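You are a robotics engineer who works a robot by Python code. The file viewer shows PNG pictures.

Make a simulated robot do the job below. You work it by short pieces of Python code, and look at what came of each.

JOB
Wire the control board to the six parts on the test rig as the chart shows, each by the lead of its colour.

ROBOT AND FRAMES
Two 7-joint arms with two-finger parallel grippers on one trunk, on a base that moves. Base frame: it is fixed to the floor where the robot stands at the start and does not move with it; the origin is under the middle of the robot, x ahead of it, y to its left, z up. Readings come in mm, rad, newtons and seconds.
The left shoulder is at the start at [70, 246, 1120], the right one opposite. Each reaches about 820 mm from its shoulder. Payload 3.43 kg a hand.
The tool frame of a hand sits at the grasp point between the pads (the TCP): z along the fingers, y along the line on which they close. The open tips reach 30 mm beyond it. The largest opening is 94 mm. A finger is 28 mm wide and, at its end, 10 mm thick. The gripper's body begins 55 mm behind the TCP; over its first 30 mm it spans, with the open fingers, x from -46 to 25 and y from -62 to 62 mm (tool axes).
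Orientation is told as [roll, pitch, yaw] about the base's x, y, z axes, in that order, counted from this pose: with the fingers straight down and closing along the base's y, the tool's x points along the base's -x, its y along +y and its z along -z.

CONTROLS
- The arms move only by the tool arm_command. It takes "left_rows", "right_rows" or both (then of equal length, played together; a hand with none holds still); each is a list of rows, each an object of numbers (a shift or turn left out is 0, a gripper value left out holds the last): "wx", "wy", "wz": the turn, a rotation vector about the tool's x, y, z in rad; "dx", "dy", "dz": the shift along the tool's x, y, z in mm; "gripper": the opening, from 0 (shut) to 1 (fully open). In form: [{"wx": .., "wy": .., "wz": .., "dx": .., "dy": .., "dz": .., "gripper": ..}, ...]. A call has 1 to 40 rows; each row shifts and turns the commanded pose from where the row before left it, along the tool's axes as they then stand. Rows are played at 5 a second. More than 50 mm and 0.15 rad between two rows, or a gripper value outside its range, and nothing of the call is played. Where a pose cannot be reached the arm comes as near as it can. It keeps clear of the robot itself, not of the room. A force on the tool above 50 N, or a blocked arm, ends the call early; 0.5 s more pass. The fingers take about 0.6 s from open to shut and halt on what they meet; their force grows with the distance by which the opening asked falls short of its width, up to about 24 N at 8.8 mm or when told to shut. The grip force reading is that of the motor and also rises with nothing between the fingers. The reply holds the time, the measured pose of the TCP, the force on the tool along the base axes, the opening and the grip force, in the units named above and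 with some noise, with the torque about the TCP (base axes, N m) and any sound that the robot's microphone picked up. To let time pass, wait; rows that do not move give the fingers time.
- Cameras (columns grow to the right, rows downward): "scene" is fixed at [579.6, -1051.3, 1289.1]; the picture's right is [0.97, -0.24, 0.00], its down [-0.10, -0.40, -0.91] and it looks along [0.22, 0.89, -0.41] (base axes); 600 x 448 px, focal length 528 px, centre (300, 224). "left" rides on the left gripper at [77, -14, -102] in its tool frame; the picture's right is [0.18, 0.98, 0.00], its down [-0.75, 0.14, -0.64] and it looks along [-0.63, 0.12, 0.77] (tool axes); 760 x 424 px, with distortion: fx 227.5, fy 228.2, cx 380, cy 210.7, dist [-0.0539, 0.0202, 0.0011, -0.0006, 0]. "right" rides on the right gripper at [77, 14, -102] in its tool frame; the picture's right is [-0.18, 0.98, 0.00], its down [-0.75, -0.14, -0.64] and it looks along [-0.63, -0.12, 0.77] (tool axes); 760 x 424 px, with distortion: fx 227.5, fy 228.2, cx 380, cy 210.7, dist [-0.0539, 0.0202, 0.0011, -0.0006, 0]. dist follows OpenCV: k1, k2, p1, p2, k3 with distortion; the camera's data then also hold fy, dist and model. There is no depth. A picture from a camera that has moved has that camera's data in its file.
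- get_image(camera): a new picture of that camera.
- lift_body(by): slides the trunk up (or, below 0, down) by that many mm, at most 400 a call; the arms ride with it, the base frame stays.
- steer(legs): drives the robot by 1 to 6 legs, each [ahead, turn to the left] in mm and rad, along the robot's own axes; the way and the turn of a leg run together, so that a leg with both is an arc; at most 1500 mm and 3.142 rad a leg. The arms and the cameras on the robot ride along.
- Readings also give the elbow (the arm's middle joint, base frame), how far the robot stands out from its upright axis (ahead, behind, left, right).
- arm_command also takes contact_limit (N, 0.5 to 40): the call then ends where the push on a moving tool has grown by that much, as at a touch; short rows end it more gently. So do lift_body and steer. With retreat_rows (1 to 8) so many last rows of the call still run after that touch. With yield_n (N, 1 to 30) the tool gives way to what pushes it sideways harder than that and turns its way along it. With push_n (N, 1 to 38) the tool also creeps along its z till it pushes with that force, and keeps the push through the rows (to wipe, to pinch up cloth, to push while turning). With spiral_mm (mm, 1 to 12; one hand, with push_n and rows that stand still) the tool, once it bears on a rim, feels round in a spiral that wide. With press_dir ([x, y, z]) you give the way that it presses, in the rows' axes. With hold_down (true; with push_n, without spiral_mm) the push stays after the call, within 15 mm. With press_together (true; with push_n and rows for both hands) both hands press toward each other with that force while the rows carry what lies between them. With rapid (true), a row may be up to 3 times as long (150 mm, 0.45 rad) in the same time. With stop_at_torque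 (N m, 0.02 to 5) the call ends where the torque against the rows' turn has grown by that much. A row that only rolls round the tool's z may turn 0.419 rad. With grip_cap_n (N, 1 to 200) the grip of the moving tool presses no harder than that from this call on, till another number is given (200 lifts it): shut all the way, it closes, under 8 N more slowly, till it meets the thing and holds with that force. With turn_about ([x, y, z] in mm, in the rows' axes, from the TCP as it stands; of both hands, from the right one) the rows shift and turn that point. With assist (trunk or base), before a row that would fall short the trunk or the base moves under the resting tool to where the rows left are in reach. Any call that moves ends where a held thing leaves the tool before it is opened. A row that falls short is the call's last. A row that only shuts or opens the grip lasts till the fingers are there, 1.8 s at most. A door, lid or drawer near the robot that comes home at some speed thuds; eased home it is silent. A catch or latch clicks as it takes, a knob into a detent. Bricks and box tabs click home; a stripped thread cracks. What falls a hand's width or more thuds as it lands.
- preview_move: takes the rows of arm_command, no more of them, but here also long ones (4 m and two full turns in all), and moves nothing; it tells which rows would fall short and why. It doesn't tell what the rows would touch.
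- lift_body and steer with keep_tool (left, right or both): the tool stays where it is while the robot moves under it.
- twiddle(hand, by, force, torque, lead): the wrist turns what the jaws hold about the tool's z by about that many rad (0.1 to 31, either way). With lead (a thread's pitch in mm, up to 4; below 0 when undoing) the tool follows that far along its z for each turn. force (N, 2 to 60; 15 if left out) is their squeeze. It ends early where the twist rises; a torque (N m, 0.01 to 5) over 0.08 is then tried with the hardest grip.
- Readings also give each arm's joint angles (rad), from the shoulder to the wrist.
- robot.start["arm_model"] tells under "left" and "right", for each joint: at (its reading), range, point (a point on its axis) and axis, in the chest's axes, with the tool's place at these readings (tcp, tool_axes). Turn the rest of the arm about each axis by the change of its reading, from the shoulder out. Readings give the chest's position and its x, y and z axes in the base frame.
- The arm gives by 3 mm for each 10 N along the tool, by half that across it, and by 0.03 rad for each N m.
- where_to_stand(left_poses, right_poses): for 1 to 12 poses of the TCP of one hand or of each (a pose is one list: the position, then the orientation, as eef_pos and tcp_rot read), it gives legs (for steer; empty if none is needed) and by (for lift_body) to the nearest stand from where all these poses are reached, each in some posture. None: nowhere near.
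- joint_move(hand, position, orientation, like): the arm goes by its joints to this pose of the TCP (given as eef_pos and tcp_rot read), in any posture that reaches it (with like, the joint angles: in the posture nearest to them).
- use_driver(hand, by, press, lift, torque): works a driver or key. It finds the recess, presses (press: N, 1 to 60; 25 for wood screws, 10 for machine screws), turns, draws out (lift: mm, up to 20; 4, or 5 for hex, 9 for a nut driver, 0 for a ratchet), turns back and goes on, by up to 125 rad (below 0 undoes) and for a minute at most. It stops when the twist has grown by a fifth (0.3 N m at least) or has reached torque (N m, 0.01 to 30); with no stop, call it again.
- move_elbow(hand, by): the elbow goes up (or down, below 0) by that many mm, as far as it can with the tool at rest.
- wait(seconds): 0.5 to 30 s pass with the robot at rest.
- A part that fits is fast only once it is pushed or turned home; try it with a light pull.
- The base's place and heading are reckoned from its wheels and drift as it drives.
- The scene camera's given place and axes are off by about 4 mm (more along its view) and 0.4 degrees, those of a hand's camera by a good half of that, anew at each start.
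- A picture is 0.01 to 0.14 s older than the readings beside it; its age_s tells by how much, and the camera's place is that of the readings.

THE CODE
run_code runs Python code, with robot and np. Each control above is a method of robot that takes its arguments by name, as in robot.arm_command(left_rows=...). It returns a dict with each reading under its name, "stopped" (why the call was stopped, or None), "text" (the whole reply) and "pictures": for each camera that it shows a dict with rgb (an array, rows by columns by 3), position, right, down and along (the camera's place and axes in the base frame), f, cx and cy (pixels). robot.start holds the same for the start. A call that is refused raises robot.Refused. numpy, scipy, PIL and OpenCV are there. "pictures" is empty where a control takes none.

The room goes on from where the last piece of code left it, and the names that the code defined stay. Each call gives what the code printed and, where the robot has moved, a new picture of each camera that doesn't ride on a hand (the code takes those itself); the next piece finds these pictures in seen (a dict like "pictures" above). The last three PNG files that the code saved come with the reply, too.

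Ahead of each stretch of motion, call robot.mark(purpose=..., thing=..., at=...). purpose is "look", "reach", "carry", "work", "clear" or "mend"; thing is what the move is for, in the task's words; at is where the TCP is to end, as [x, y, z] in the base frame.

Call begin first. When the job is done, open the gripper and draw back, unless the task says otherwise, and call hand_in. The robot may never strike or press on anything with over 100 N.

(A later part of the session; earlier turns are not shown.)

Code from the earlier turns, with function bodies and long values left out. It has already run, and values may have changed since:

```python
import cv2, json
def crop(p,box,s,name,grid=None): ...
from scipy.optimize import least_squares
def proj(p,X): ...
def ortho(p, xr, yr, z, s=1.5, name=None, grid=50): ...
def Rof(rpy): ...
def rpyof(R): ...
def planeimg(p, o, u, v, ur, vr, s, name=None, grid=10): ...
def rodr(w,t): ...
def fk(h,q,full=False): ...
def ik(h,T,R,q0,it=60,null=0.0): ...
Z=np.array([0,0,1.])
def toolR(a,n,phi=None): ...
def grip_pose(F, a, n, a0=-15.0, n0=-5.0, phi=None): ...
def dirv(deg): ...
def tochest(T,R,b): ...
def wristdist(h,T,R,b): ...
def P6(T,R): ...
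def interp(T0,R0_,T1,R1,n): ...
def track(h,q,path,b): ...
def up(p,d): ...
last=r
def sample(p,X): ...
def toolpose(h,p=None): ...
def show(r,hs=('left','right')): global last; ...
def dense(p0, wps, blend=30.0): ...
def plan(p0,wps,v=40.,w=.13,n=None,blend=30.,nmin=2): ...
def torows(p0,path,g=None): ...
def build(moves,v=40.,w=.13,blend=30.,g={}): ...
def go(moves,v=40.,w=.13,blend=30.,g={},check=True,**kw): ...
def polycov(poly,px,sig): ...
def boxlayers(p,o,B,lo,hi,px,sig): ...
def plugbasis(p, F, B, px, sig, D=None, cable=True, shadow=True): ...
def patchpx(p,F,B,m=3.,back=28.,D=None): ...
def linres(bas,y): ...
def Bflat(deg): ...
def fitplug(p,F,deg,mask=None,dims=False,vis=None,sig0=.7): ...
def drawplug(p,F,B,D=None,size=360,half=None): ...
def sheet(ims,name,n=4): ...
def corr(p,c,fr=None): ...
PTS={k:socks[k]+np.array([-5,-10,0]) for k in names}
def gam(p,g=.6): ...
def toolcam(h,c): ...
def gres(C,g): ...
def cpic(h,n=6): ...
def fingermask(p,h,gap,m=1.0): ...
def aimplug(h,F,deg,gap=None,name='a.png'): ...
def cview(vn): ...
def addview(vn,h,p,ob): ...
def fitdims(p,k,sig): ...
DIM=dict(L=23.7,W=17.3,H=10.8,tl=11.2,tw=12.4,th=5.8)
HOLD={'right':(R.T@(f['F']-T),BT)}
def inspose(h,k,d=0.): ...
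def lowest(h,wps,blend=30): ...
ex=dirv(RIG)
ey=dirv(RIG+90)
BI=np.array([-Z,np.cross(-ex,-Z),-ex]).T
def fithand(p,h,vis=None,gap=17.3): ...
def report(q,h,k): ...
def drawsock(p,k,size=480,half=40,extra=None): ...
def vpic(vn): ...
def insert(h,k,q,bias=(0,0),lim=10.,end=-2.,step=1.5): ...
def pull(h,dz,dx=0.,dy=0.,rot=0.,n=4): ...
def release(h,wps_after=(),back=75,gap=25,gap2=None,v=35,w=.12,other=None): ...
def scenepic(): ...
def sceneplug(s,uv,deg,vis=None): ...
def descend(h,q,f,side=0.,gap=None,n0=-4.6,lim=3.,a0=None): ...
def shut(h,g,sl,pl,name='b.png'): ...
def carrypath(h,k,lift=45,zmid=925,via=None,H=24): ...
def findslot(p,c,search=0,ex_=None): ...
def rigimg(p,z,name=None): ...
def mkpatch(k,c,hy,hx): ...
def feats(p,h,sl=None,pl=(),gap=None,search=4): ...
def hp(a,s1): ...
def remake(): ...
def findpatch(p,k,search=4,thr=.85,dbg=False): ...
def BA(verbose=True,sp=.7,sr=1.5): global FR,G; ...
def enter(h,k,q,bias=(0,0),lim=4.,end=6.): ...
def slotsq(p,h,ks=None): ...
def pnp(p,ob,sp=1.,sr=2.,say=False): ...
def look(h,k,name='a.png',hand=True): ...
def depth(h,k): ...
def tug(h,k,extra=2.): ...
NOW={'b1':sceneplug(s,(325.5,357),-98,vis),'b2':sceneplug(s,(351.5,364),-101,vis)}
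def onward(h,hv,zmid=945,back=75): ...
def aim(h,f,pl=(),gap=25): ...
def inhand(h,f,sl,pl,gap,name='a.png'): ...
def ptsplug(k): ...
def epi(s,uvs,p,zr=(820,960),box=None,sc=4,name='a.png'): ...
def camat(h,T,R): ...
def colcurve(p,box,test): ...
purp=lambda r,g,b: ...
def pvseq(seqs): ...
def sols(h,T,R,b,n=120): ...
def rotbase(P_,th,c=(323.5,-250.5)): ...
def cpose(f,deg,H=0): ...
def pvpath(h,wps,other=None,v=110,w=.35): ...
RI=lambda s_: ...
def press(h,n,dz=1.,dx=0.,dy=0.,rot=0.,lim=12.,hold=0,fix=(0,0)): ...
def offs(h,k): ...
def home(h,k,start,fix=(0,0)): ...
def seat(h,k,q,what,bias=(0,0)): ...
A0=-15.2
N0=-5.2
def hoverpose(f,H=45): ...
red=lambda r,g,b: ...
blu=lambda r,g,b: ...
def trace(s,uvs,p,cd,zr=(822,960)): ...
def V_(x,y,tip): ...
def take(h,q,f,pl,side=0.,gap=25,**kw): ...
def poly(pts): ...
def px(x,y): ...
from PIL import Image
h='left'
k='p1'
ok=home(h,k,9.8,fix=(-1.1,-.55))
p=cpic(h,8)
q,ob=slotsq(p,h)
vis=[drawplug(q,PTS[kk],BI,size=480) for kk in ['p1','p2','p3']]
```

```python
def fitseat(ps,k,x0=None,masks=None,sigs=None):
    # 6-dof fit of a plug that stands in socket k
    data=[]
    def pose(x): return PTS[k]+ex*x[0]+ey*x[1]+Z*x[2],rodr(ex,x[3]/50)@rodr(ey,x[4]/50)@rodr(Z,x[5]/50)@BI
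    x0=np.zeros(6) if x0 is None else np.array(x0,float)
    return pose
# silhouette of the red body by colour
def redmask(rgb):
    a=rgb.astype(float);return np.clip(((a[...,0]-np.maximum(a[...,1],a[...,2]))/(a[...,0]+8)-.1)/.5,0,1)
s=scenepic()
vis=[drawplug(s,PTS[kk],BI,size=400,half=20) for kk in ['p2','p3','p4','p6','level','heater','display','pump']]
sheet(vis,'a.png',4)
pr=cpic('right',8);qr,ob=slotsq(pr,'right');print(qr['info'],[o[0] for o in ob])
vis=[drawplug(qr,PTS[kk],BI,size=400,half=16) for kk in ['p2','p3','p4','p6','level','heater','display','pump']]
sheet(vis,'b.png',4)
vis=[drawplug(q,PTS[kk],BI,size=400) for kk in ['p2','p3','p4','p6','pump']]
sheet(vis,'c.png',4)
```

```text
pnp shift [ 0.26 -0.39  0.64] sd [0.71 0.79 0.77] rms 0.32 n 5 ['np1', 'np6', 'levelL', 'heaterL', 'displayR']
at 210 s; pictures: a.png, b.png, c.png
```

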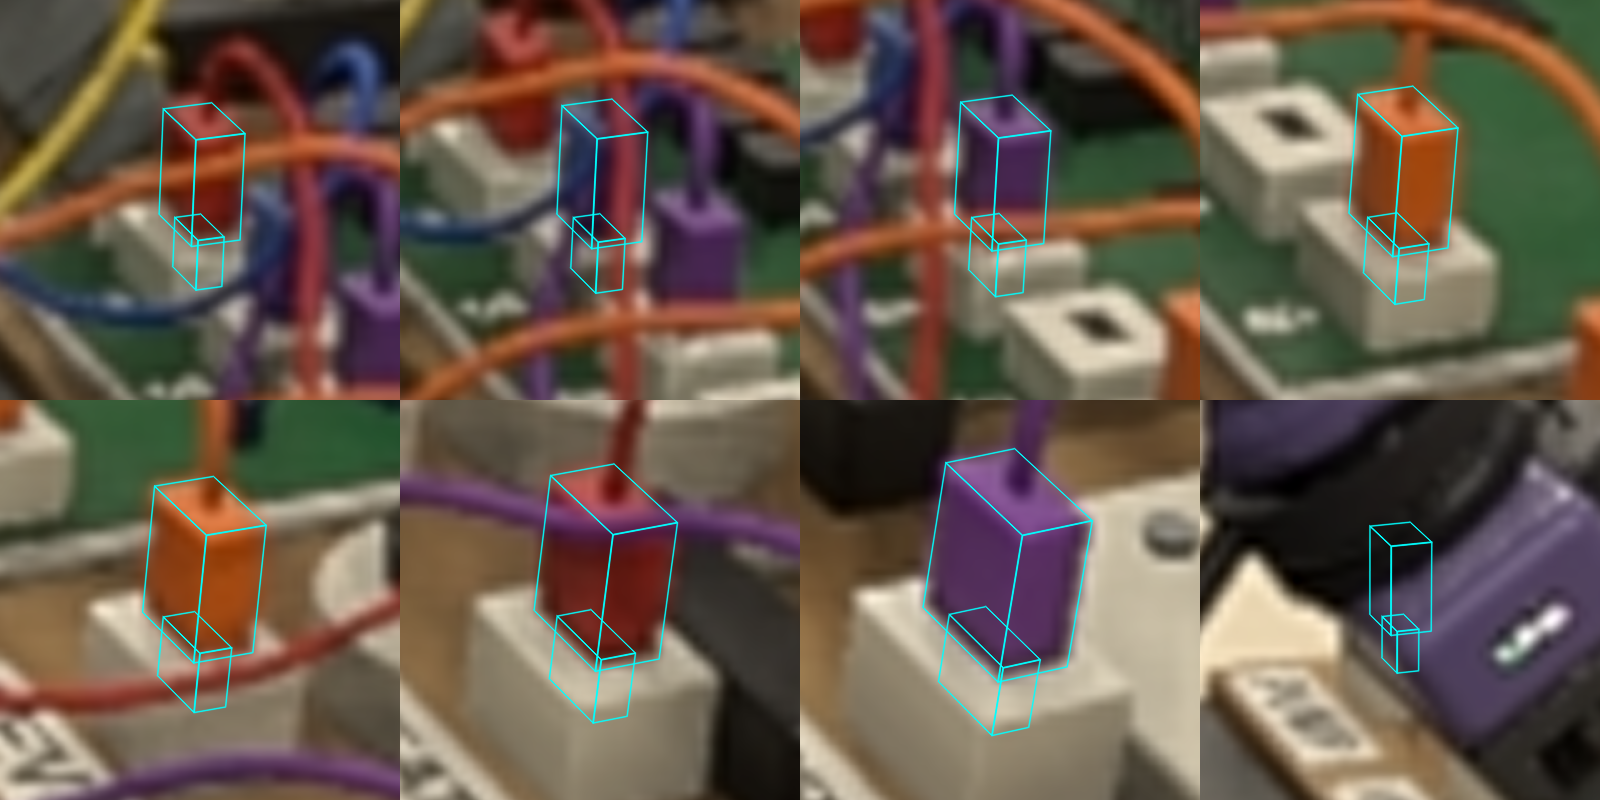

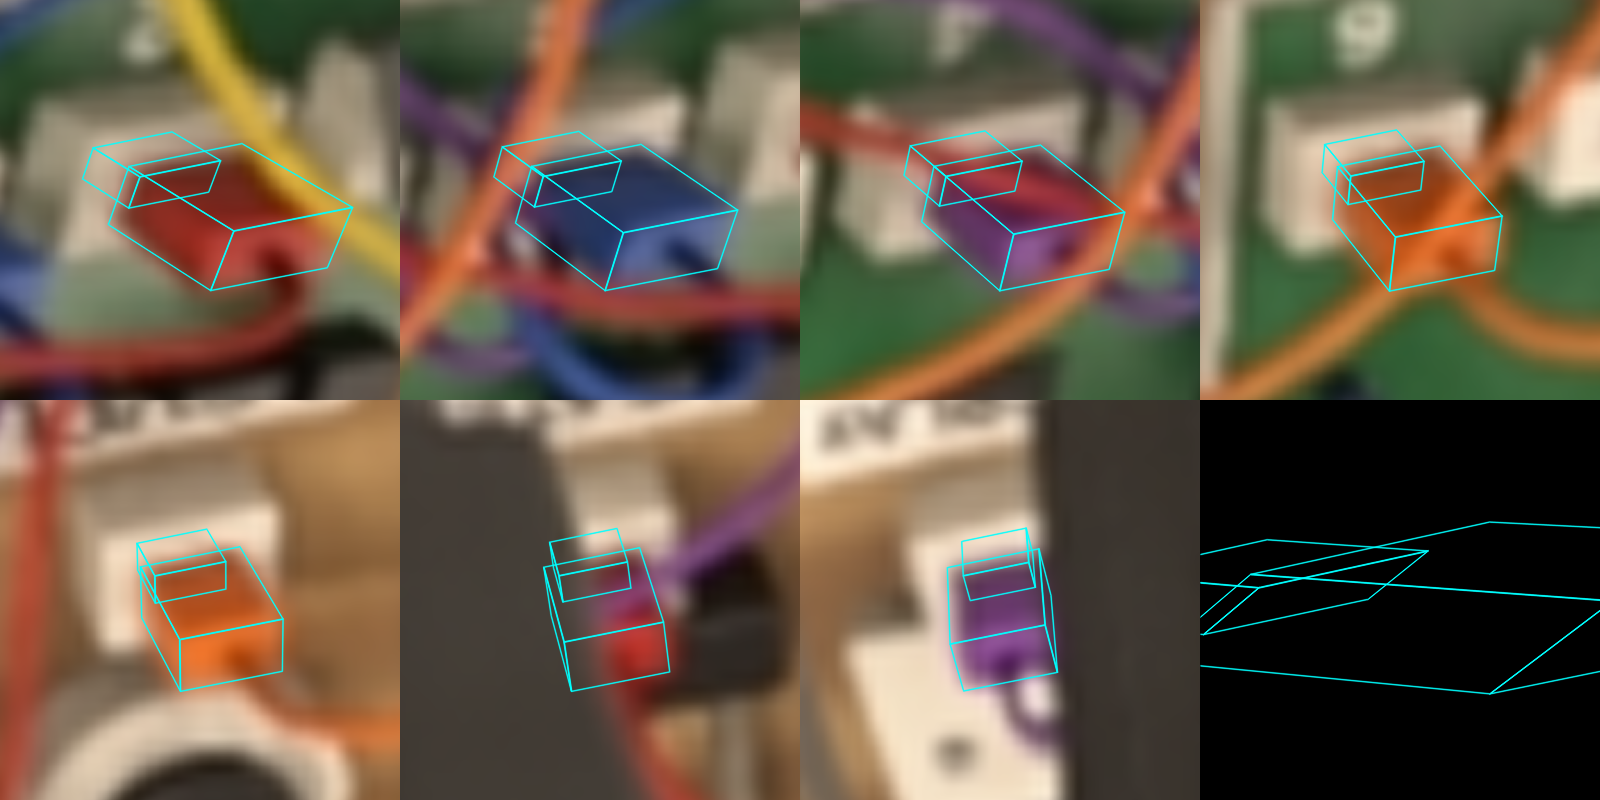

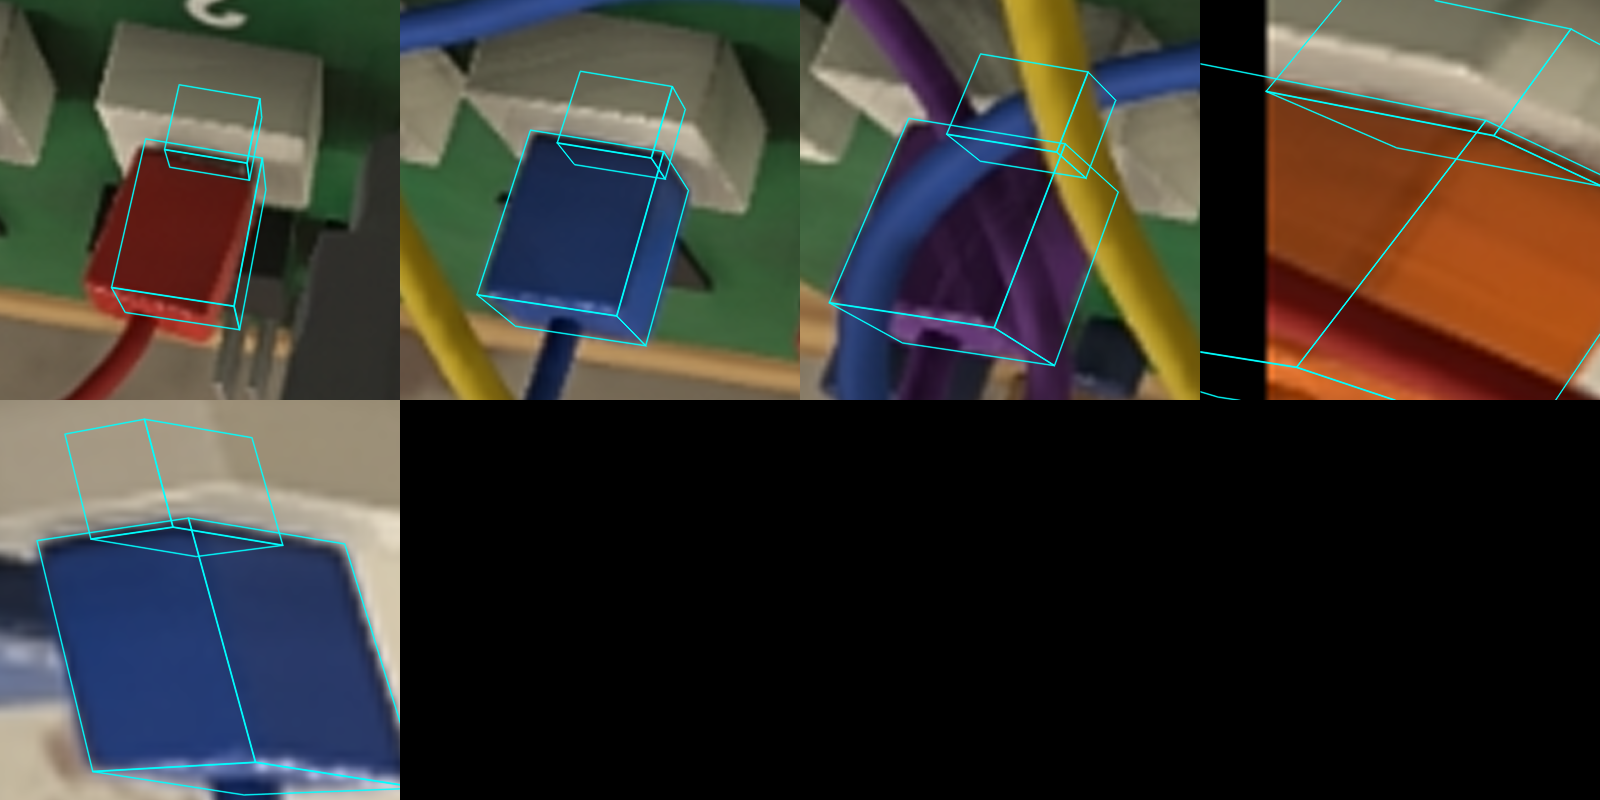

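```python
T,R=toolpose(h)
robot.mark(purpose='clear',thing='yellow lead plug in port 1',at=[float(x) for x in T-R[:,2]*55])
r=release(h,back=55,gap=25,v=30)
p=cpic(h,8);q,ob=slotsq(p,h);print(q['info'])
Image.fromarray(cv2.resize(q['rgb'],None,fx=2,fy=2,interpolation=cv2.INTER_CUBIC)).save('a.png')
s=scenepic();crop(s,(260,160,420,280),8,'b.png',10)
pr=cpic('right',8);qr,ob=slotsq(pr,'right');crop(qr,(480,40,680,200),6,'c.png',10)
```

```text
6 rows
t 211.9 stopped: None
left T [855.1  -74.02 931.26] F [0.8, -0.1, -0.5] M [0.04, -0.01, -0.03] gap 25.0 grip 0.1 q [ 2.22  0.7   0.76  2.09 -1.71 -1.09  1.87]
  > left joints allow a turn about the tool's z of: [4.887, -1.047]
pnp shift [ 0.32 -0.87 -1.33] sd [0.24 0.36 0.17] rms 0.27 n 13
at 212 s; pictures: scene, a.png, b.png, c.png
```

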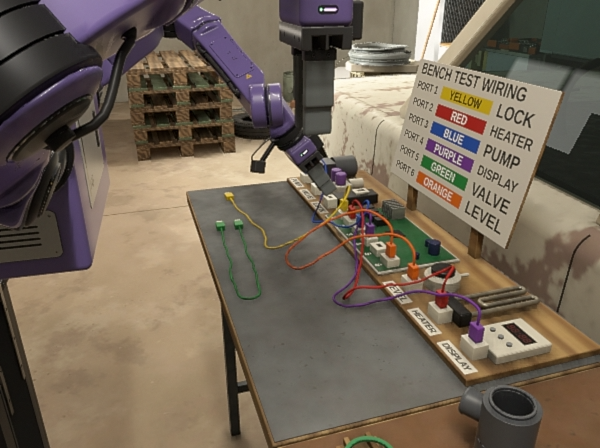

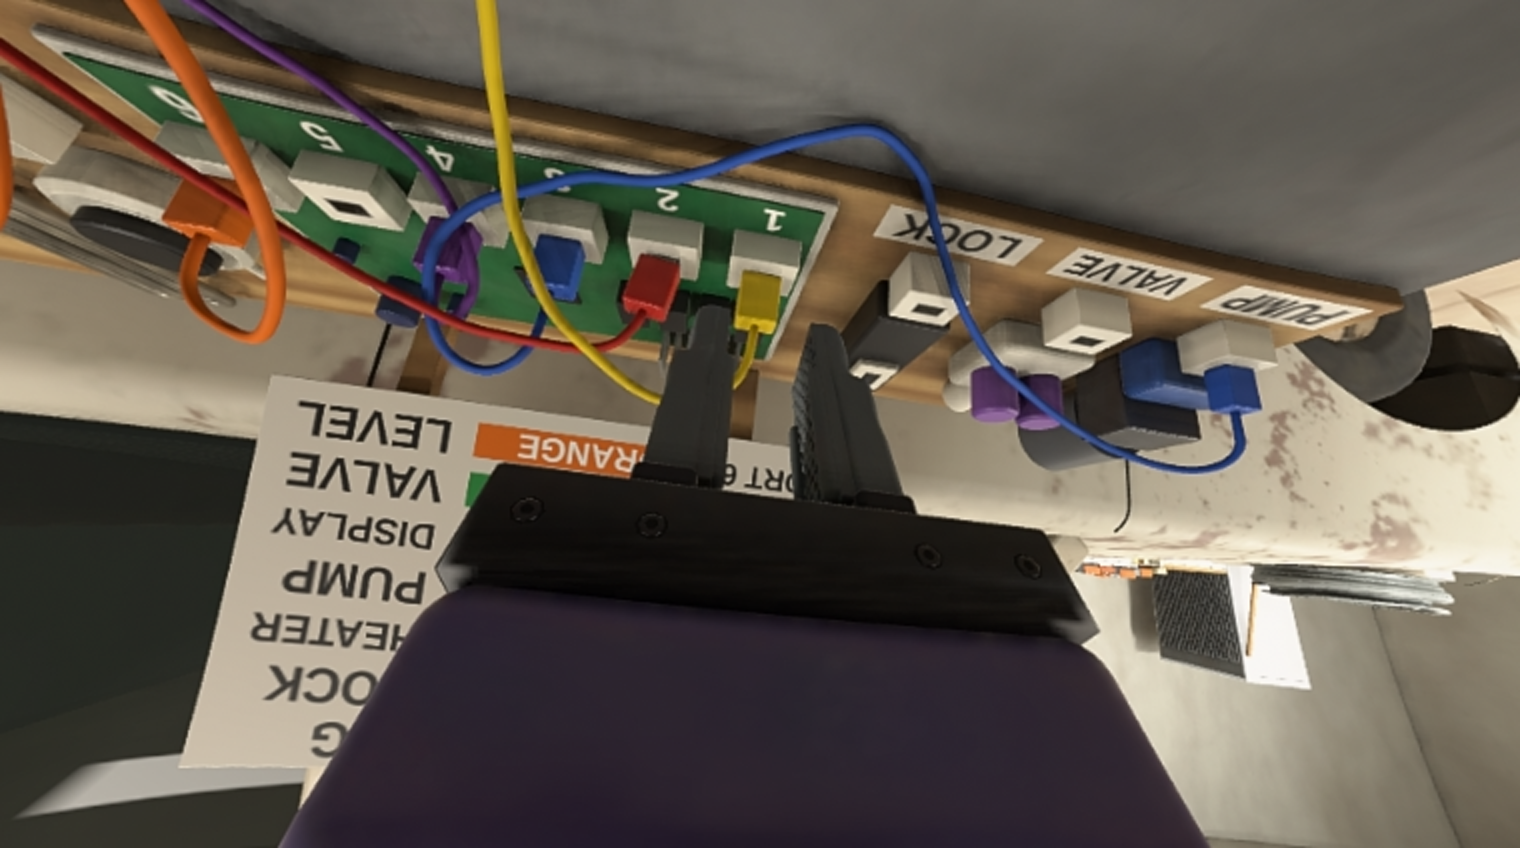

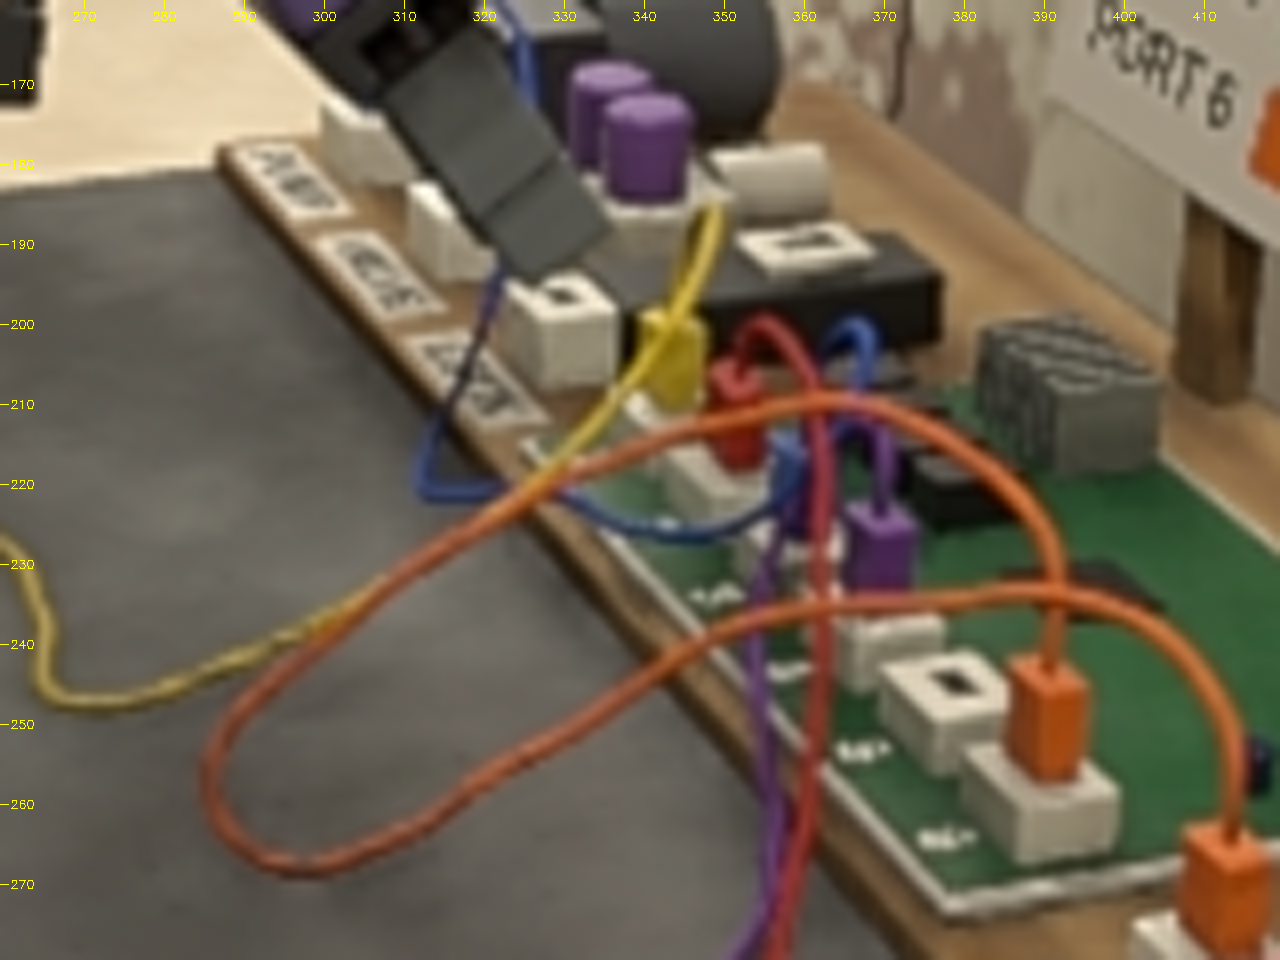

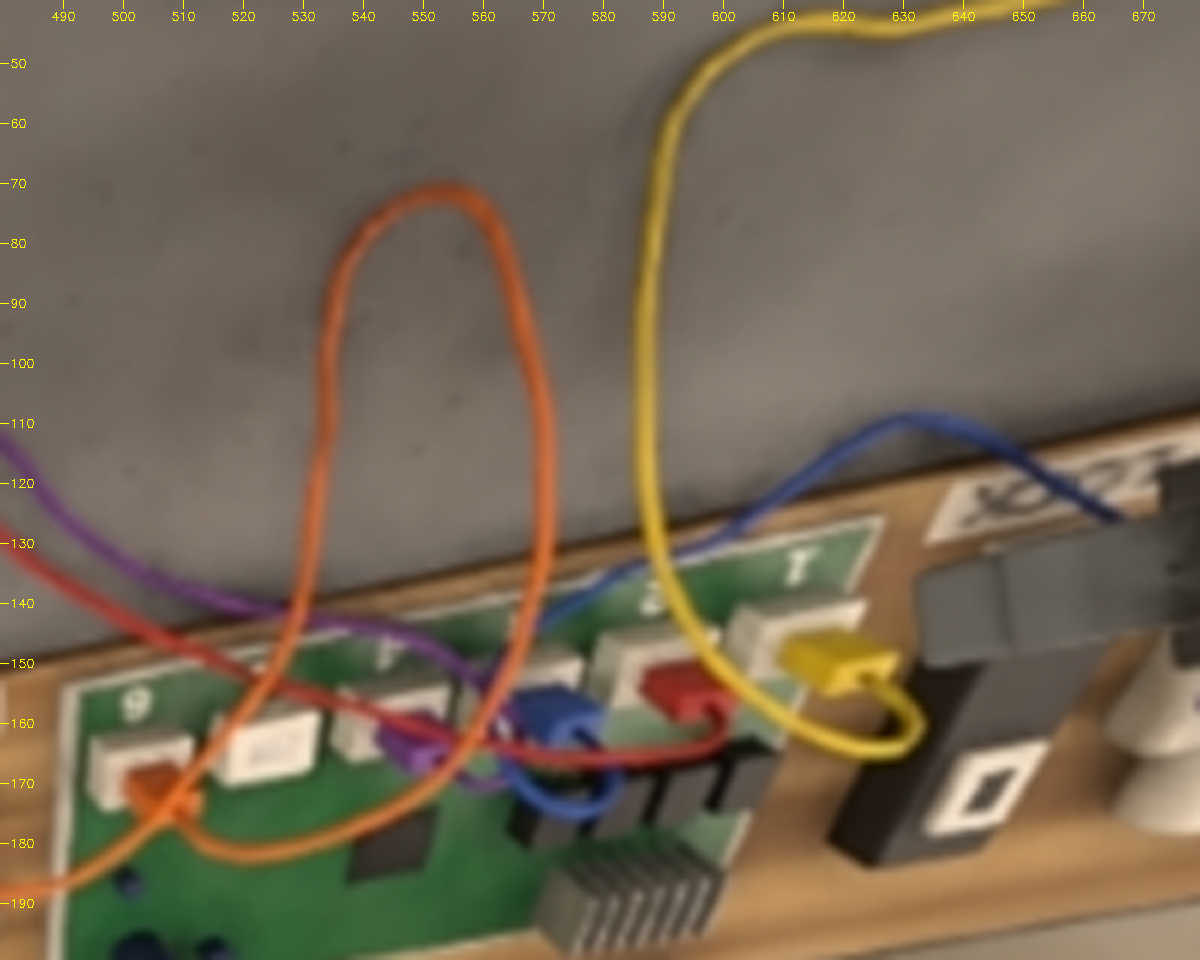

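```python
cy_=poly([(377,163),(375,180),(368,193),(352,203),(330,200),(310,188),(285,166),(268,140),(256,105),(250,60),(244,0)])
trace(qr,[(627,155),(633,160),(630,164),(620,164),(610,160),(600,152),(593,142),(588,125),(587,105),(588,80)],q,cy_)
print()
trace(s,[(346,192),(348,186),(348,190),(344,199),(339,207),(330,216),(320,223)],q,cy_)
cr_=poly([(322,157),(316,168),(300,174),(270,172),(240,165),(200,148),(150,121),(100,90),(0,25)])
print('red')
trace(qr,[(599,159),(598,163),(590,165),(575,166),(560,164),(540,158),(520,151),(500,142)],q,cr_)
trace(s,[(352.5,202),(355,199.5),(359,202),(362,212),(362,230),(361.5,250)],q,cr_)
# red plug pose by silhouette
def silfit(p,k,maskf,x0):
    c=proj(p,PTS[k]+Z*12)[0];r_=int(p['f']*24/np.linalg.norm(PTS[k]-p['position'])*1.0)
    yy,xx=np.mgrid[int(c[1])-r_:int(c[1])+r_,int(c[0])-r_:int(c[0])+r_];px=np.c_[xx.ravel(),yy.ravel()].astype(float);y=maskf(p['rgb'])[yy.ravel(),xx.ravel()]
    def pose(x): return PTS[k]+ey*x[0]+Z*x[1],rodr(ex,x[2]/50)@BI
    def res(x):
        sil,_=boxlayers(p,*pose(x),(-DIM['L'],-DIM['W']/2,-DIM['H']/2),(0,DIM['W']/2,DIM['H']/2),px,.7);return sil-y
    r=least_squares(res,x0,loss='soft_l1',f_scale=.3);print(k,'dy %.2f dz %.2f roll %.1f deg'%(r.x[0],r.x[1],np.degrees(r.x[2]/50)));return pose(r.x)
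Fr,Br=silfit(q,'p2',redmask,[-1,2,5])
Image.fromarray(drawplug(q,Fr,Br,size=600)).save('a.png')
```

```text
(627, 155) [ 886. -111.  922.] 0.2
(633, 160) [911. -76. 904.] 0.2
(630, 164) [918. -79. 906.] 0.1
(620, 164) [935. -68. 879.] 0.4
(610, 160) [ 899. -126.  911.] 0.5
(600, 152) [ 884. -143.  902.] 0.7
(593, 142) [ 868. -153.  890.] 0.9
(588, 125) [ 843. -158.  870.] 0.8
(587, 105) [ 813. -157.  849.] 20.8
(588, 80) [ 777. -150.  822.] 246.5

(346, 192) [914. -71. 893.] 0.3
(348, 186) [ 907. -102.  918.] 0.3
(348, 190) [918. -74. 898.] 0.4
(344, 199) [910. -71. 878.] 0.2
(339, 207) [ 873. -150.  894.] 0.6
(330, 216) [ 854. -156.  880.] 0.4
(320, 223) [ 833. -157.  868.] 0.1
red
(599, 159) [ 913. -120.  883.] 0.1
(598, 163) [ 918. -123.  888.] 0.2
(590, 165) [ 932. -121.  872.] 0.3
(575, 166) [ 908. -179.  902.] 0.7
(560, 164) [ 902. -205.  896.] 0.6
(540, 158) [ 889. -240.  885.] 0.4
(520, 151) [ 876. -274.  870.] 0.5
(500, 142) [ 871. -298.  829.] 50.9
(352.5, 202) [ 912. -121.  890.] 0.2
(355, 199.5) [ 912. -133.  900.] 1.2
(359, 202) [ 917. -144.  898.] 0.1
(362, 212) [ 905. -193.  898.] 0.9
(362, 230) [ 888. -242.  884.] 0.6
(361.5, 250) [ 873. -283.  866.] 1.3
p2 dy -0.52 dz 2.64 roll 9.2 deg
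at 212 s; pictures: a.png
```

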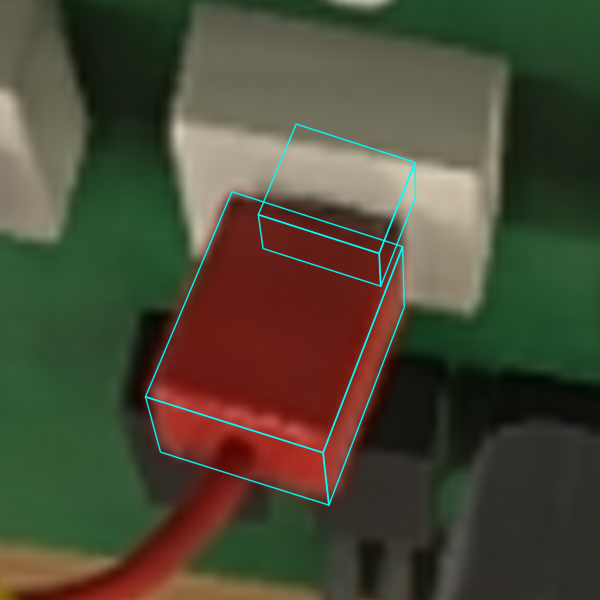

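```python
k='p2'
G=inspose(h,k,2.3);Rg=G[1]
def rel(x,y,z): return (G[0]+Rg@np.array([x,y,z],float),Rg)
cur=q['tool'];print(Rg.T@(cur[0]-G[0]))
robot.mark(purpose='mend',thing='red lead plug in port 2',at=[float(x) for x in G[0]])
path=plan(cur,[rel(4,20,-36),rel(2,2,-28),rel(0,-1,-22)],v=12,w=.05,blend=12)
r=robot.arm_command(left_rows=torows(cur,path,31/94));print(len(path));show(r,[h])
p=cpic(h,8);q,ob=slotsq(p,h);print(q['info'],Rg.T@(q['tool'][0]-G[0]))
crop(q,(230,60,530,260),4,'a.png')
Fr,Br=silfit(q,'p2',redmask,[-1,2,5])
s=scenepic();crop(s,(260,160,420,280),6,'b.png',10)
```

```text
[  0.01  44.59 -53.25]
7
t 213.6 stopped: None
left T [ 876.75 -120.51  905.08] F [0.8, 0.4, -0.1] M [0.02, 0.0, 0.05] gap 30.6 grip 0.0 q [ 2.11  0.51  0.81  1.95 -1.72 -1.06  1.96]
  > left joints allow a turn about the tool's z of: [5.061, -1.047]
pnp shift [-0.71  0.68 -1.2 ] sd [0.21 0.32 0.13] rms 0.19 n 12 [  0.56  -1.63 -21.83]
p2 dy -0.61 dz 2.45 roll 8.4 deg
at 214 s; pictures: scene, a.png, b.png
```

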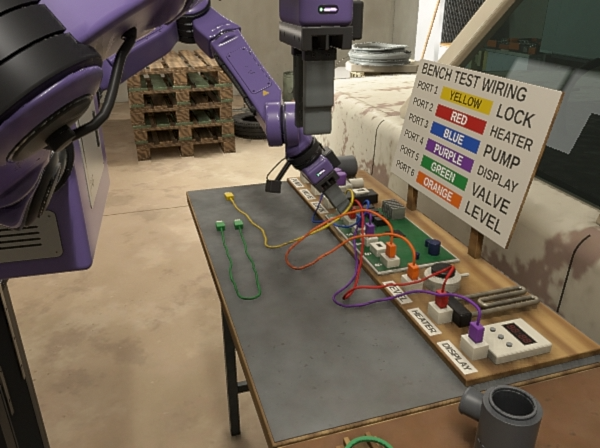

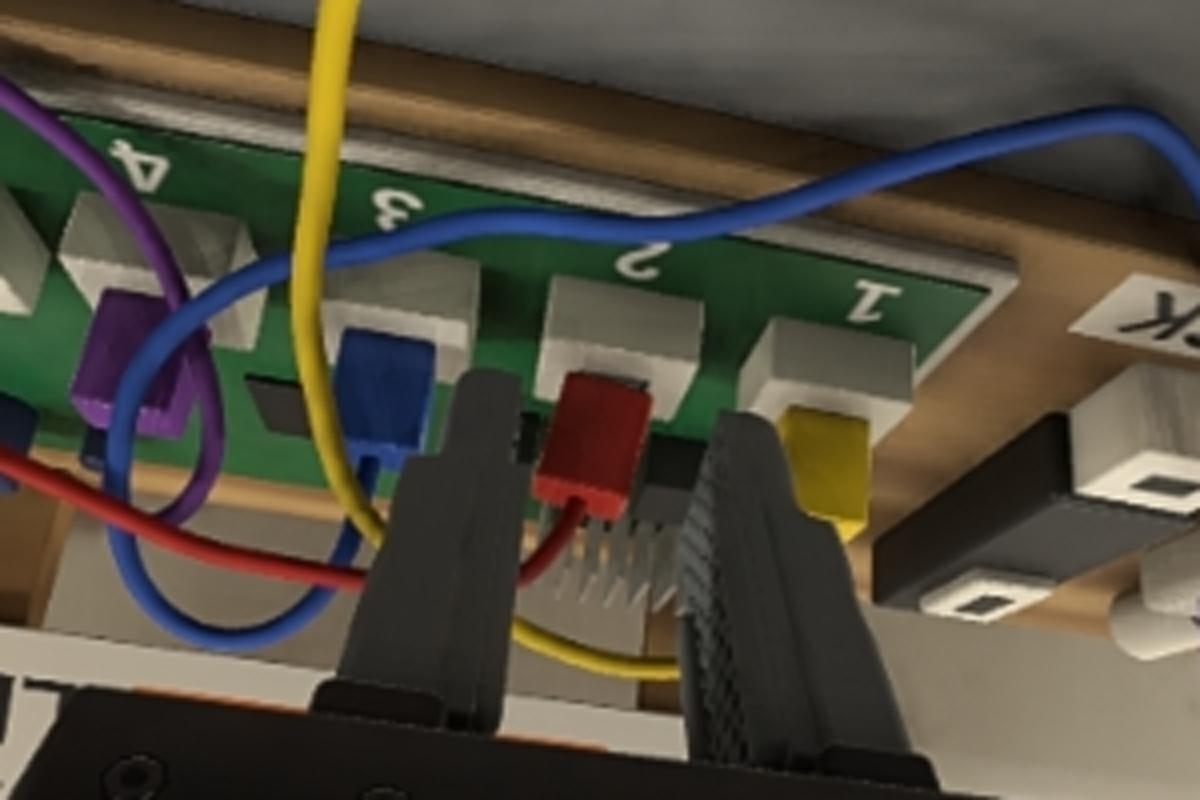

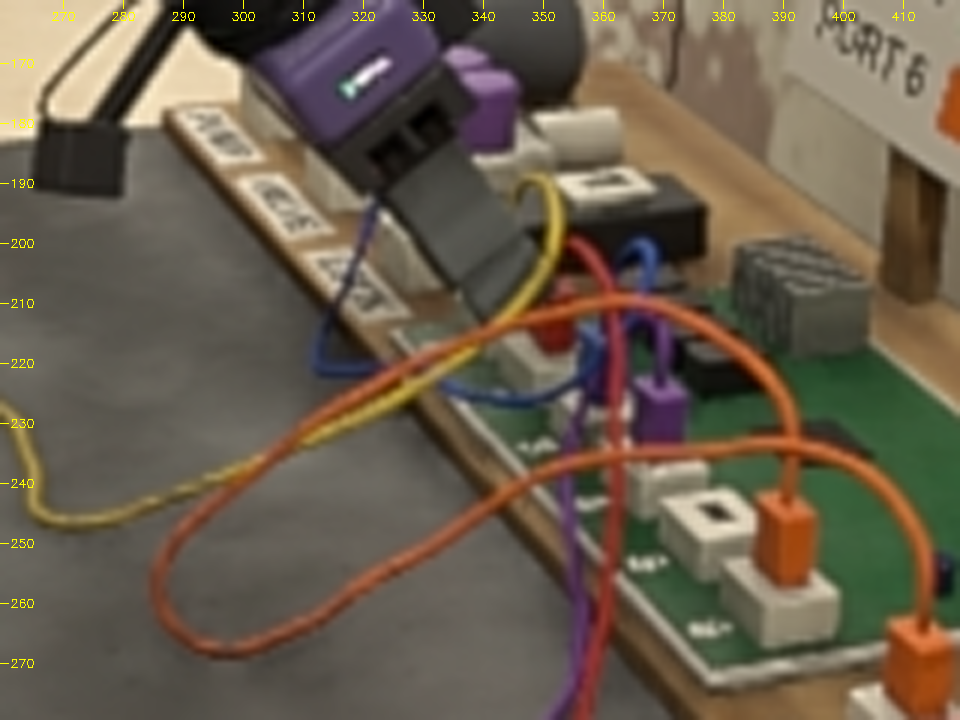

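```python
cur=q['tool']
path=plan(cur,[rel(0,-1,-10),rel(0,-.3,0)],v=5,w=.03,blend=4)
r=robot.arm_command(left_rows=torows(cur,path),contact_limit=3.);print(len(path));show(r,[h])
p=cpic(h,6);q,ob=slotsq(p,h);d_=Rg.T@(q['tool'][0]-G[0]);print(q['info'],d_)
crop(q,(280,100,480,240),5,'a.png')
if not r['stopped'] and abs(d_).max()<2:
    r=robot.arm_command(left_rows=[{'gripper':0.0}]);show(r,[h])
    p=cpic(h,8);q,ob=slotsq(p,h);report(q,h,k);vis=[];x=fithand(q,h,vis)
    Image.fromarray(np.hstack([vis[0],cv2.resize(q['rgb'][110:250,290:470],(617,480),interpolation=cv2.INTER_CUBIC)])).save('b.png')
```

```text
7
t 215.4 stopped: None
left T [ 890.38 -117.31  887.18] F [-0.2, -0.1, 0.3] M [-0.03, 0.04, -0.01] gap 30.6 grip 0.0 q [ 2.06  0.5   0.8   1.9  -1.76 -1.03  1.95]
  > left joints allow a turn about the tool's z of: [5.061, -1.047]
pnp shift [-1.91  0.12 -0.01] sd [0.21 0.28 0.11] rms 0.19 n 10 [-0.21  0.12 -0.93]
t 216.0 stopped: None
left T [ 890.5  -117.56  887.31] F [-0.2, 0.4, 0.0] M [-0.01, -0.03, -0.02] gap 17.1 grip 23.9 q [ 2.06  0.5   0.8   1.9  -1.76 -1.03  1.95]
  > left joints allow a turn about the tool's z of: [5.061, -1.047]
tip from slot: x 0.14 y -0.33 z -8.57 tilt mrad [-2.27 -7.04  0.71]
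in hand: slip along 1.79, sideways -0.58, turn -2.5 deg, rms 8.8
at 216 s; pictures: scene, a.png, b.png
```

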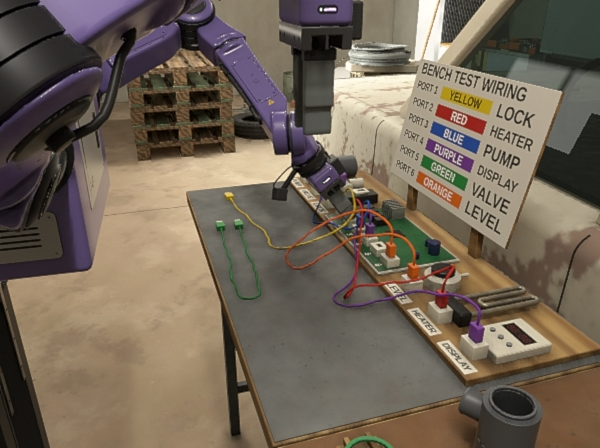

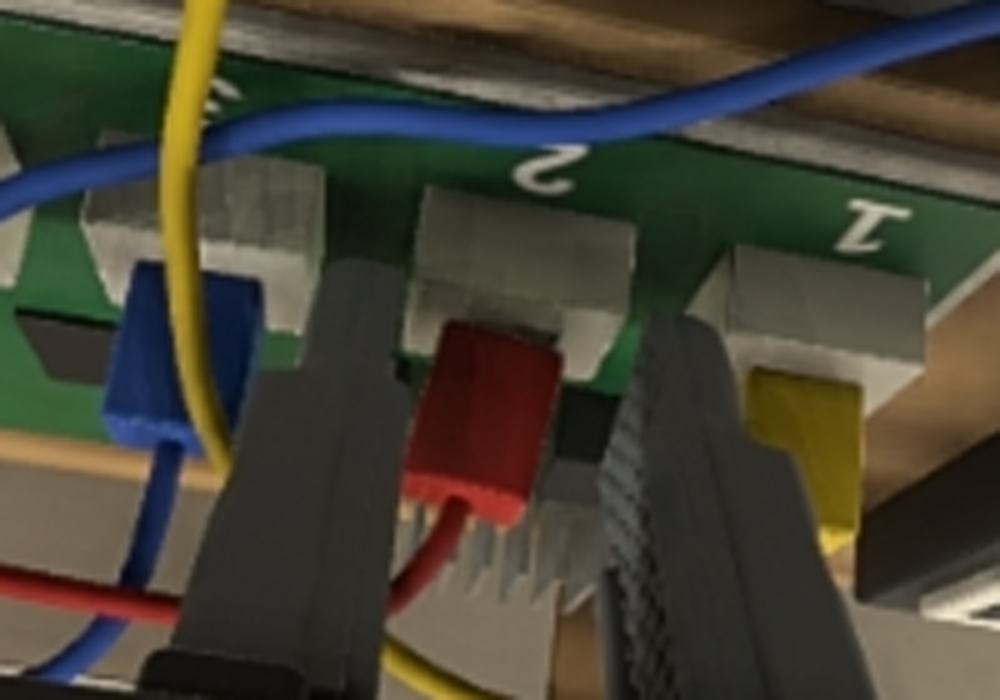

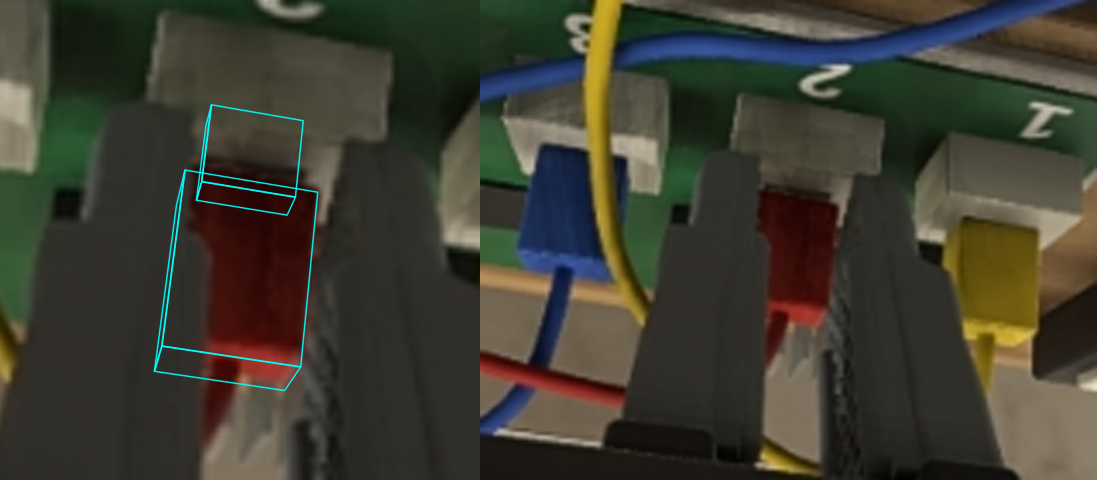

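```python
Ft,Bt=HOLD[h];HOLD[h]=(Ft+Bt[:,0]*1.45,Bt)
ok=home(h,k,2.2);print(ok)
p=cpic(h,8);q,ob=slotsq(p,h);vis=[];x=fithand(q,h,vis)
vis=[drawplug(q,PTS[kk],BI,size=480) for kk in ['p1','p2','p3']]
sheet(vis,'a.png',3)
```

```text
t 218.4 stopped: None
left T [ 889.8  -117.17  885.62] F [0.1, 1.4, 17.1] M [-0.01, -0.35, 0.04] gap 17.0 grip 23.4 q [ 2.05  0.5   0.8   1.88 -1.76 -1.02  1.94]
  > left joints allow a turn about the tool's z of: [5.236, -1.047]
tip from slot: x 0.13 y -0.28 z -12.64 tilt mrad [-3.9   0.91  0.94]
NOT HOME
False
in hand: slip along 0.09, sideways -0.04, turn -0.6 deg, rms 6.2
at 218 s; pictures: scene, a.png
```

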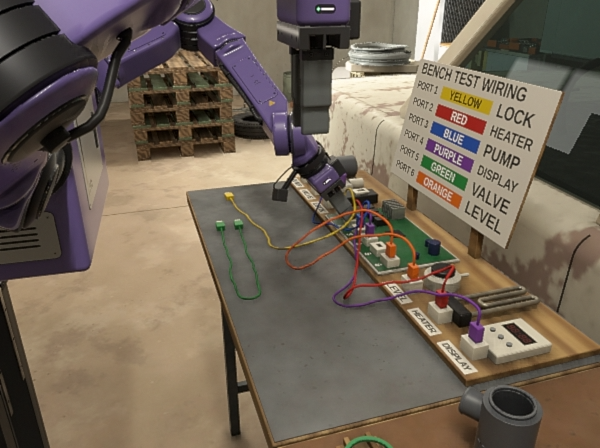

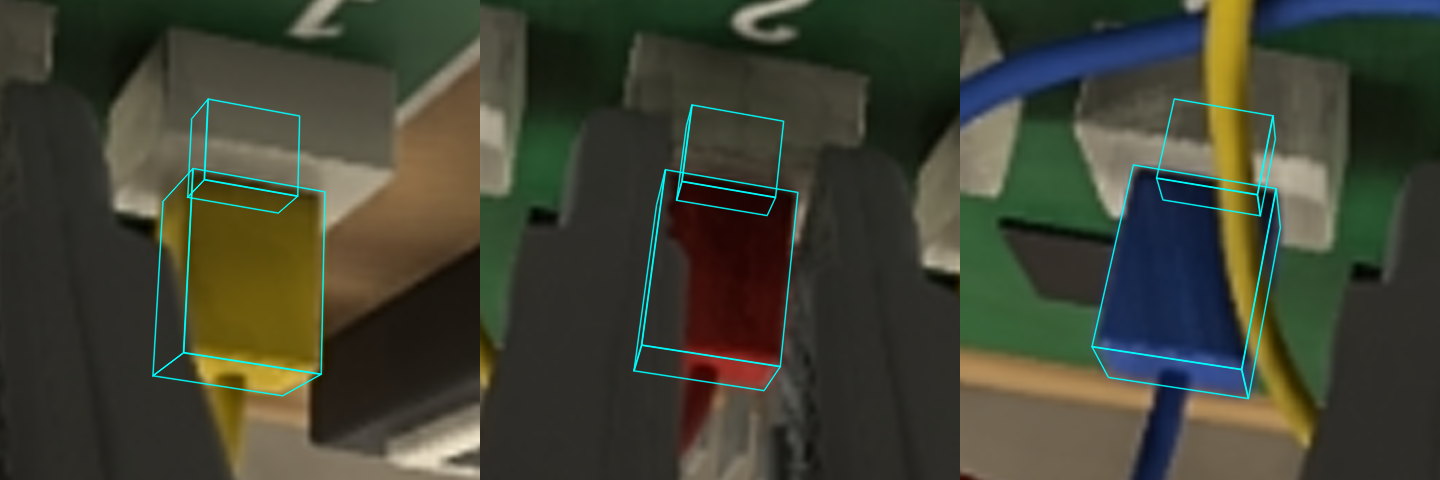

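```python
d=depth(h,k)
Fz=last[h+'_wrist_force'][2];r=pull(h,(Fz+3.0)*.53,dx=-.3,rot=-.024,n=3);d2=depth(h,k);print(d,d2)
p=cpic(h,8);q,ob=slotsq(p,h);vis=[];x=fithand(q,h,vis)
vis=[drawplug(q,PTS[kk],BI,size=480) for kk in ['p1','p2','p3']]
sheet(vis,'a.png',3)
s=scenepic();fy1=sceneplug(s,(229,196.5),98);print(NOW['y1'])
```

```text
tip from slot: x 0.13 y -0.28 z -12.64 tilt mrad [-3.89  0.92  0.93]
t 220.2 stopped: None
left T [ 890.29 -117.51  884.52] F [0.9, -0.7, -2.5] M [-0.02, 0.15, -0.03] gap 17.0 grip 24.2 q [ 2.06  0.5   0.8   1.89 -1.75 -1.02  1.94]
  > left joints allow a turn about the tool's z of: [5.061, -1.047]
tip from slot: x 0.11 y -0.23 z -12.60 tilt mrad [-3.32  4.05  0.38]
-0.6443808476344657 -0.5961950769710711
in hand: slip along 0.11, sideways -0.01, turn -0.6 deg, rms 6.3
[686.63 150.67 824.83] 97.4 rms 6.9
{'F': array([686.51, 151.34, 824.82]), 'deg': np.float64(97.95529731463976)}
at 220 s; pictures: scene, a.png
```

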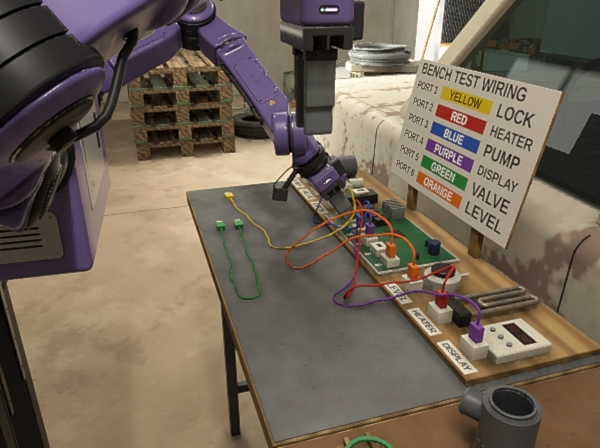

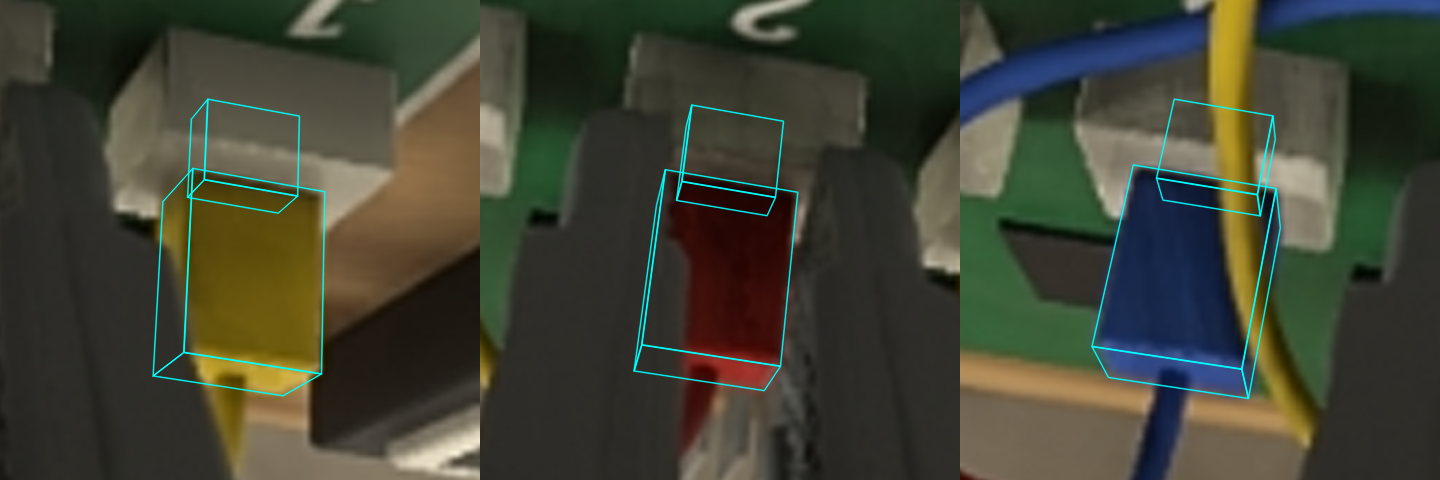

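```python
hv=hoverpose(NOW['y1']);wa=onward(h,hv,zmid=945)
print([w_[0] for w_ in wa])
robot.mark(purpose='reach',thing='other yellow lead plug',at=[float(x) for x in grip_pose(NOW['y1']['F'],dirv(NOW['y1']['deg']),Z,A0,N0)[0]])
r=release(h,wa,v=38,w=.14,back=75)
if r is not None:
    q,f=aim(h,NOW['y1'],pl=[])
    Image.fromarray(f['vis']).save('a.png')
    Image.fromarray(cv2.resize(q['rgb'],None,fx=2,fy=2,interpolation=cv2.INTER_CUBIC)).save('b.png')
    s=scenepic();crop(s,(180,150,480,350),4,'c.png')
```

```text
[array([737.94,  47.91, 945.  ]), array([690.9, 119.9, 893.3])]
20 rows
t 226.1 stopped: None
left T [689.21 120.31 894.  ] F [0.1, 0.5, 0.4] M [-0.03, -0.02, 0.0] gap 25.0 grip 0.1 q [ 2.25  0.67  0.43  2.19 -0.97 -2.09  0.54]
  > left joints allow a turn about the tool's z of: [4.014, -2.967]
pnp shift [-0.33  0.01 -0.03] sd [0.54 0.51 0.53] rms 0.09 n 4 | plug [686.77 150.89 824.82] 98.8 rms 7.5 moved [ 0.26 -0.45  0.  ]
at 226 s; pictures: scene, a.png, b.png, c.png
```

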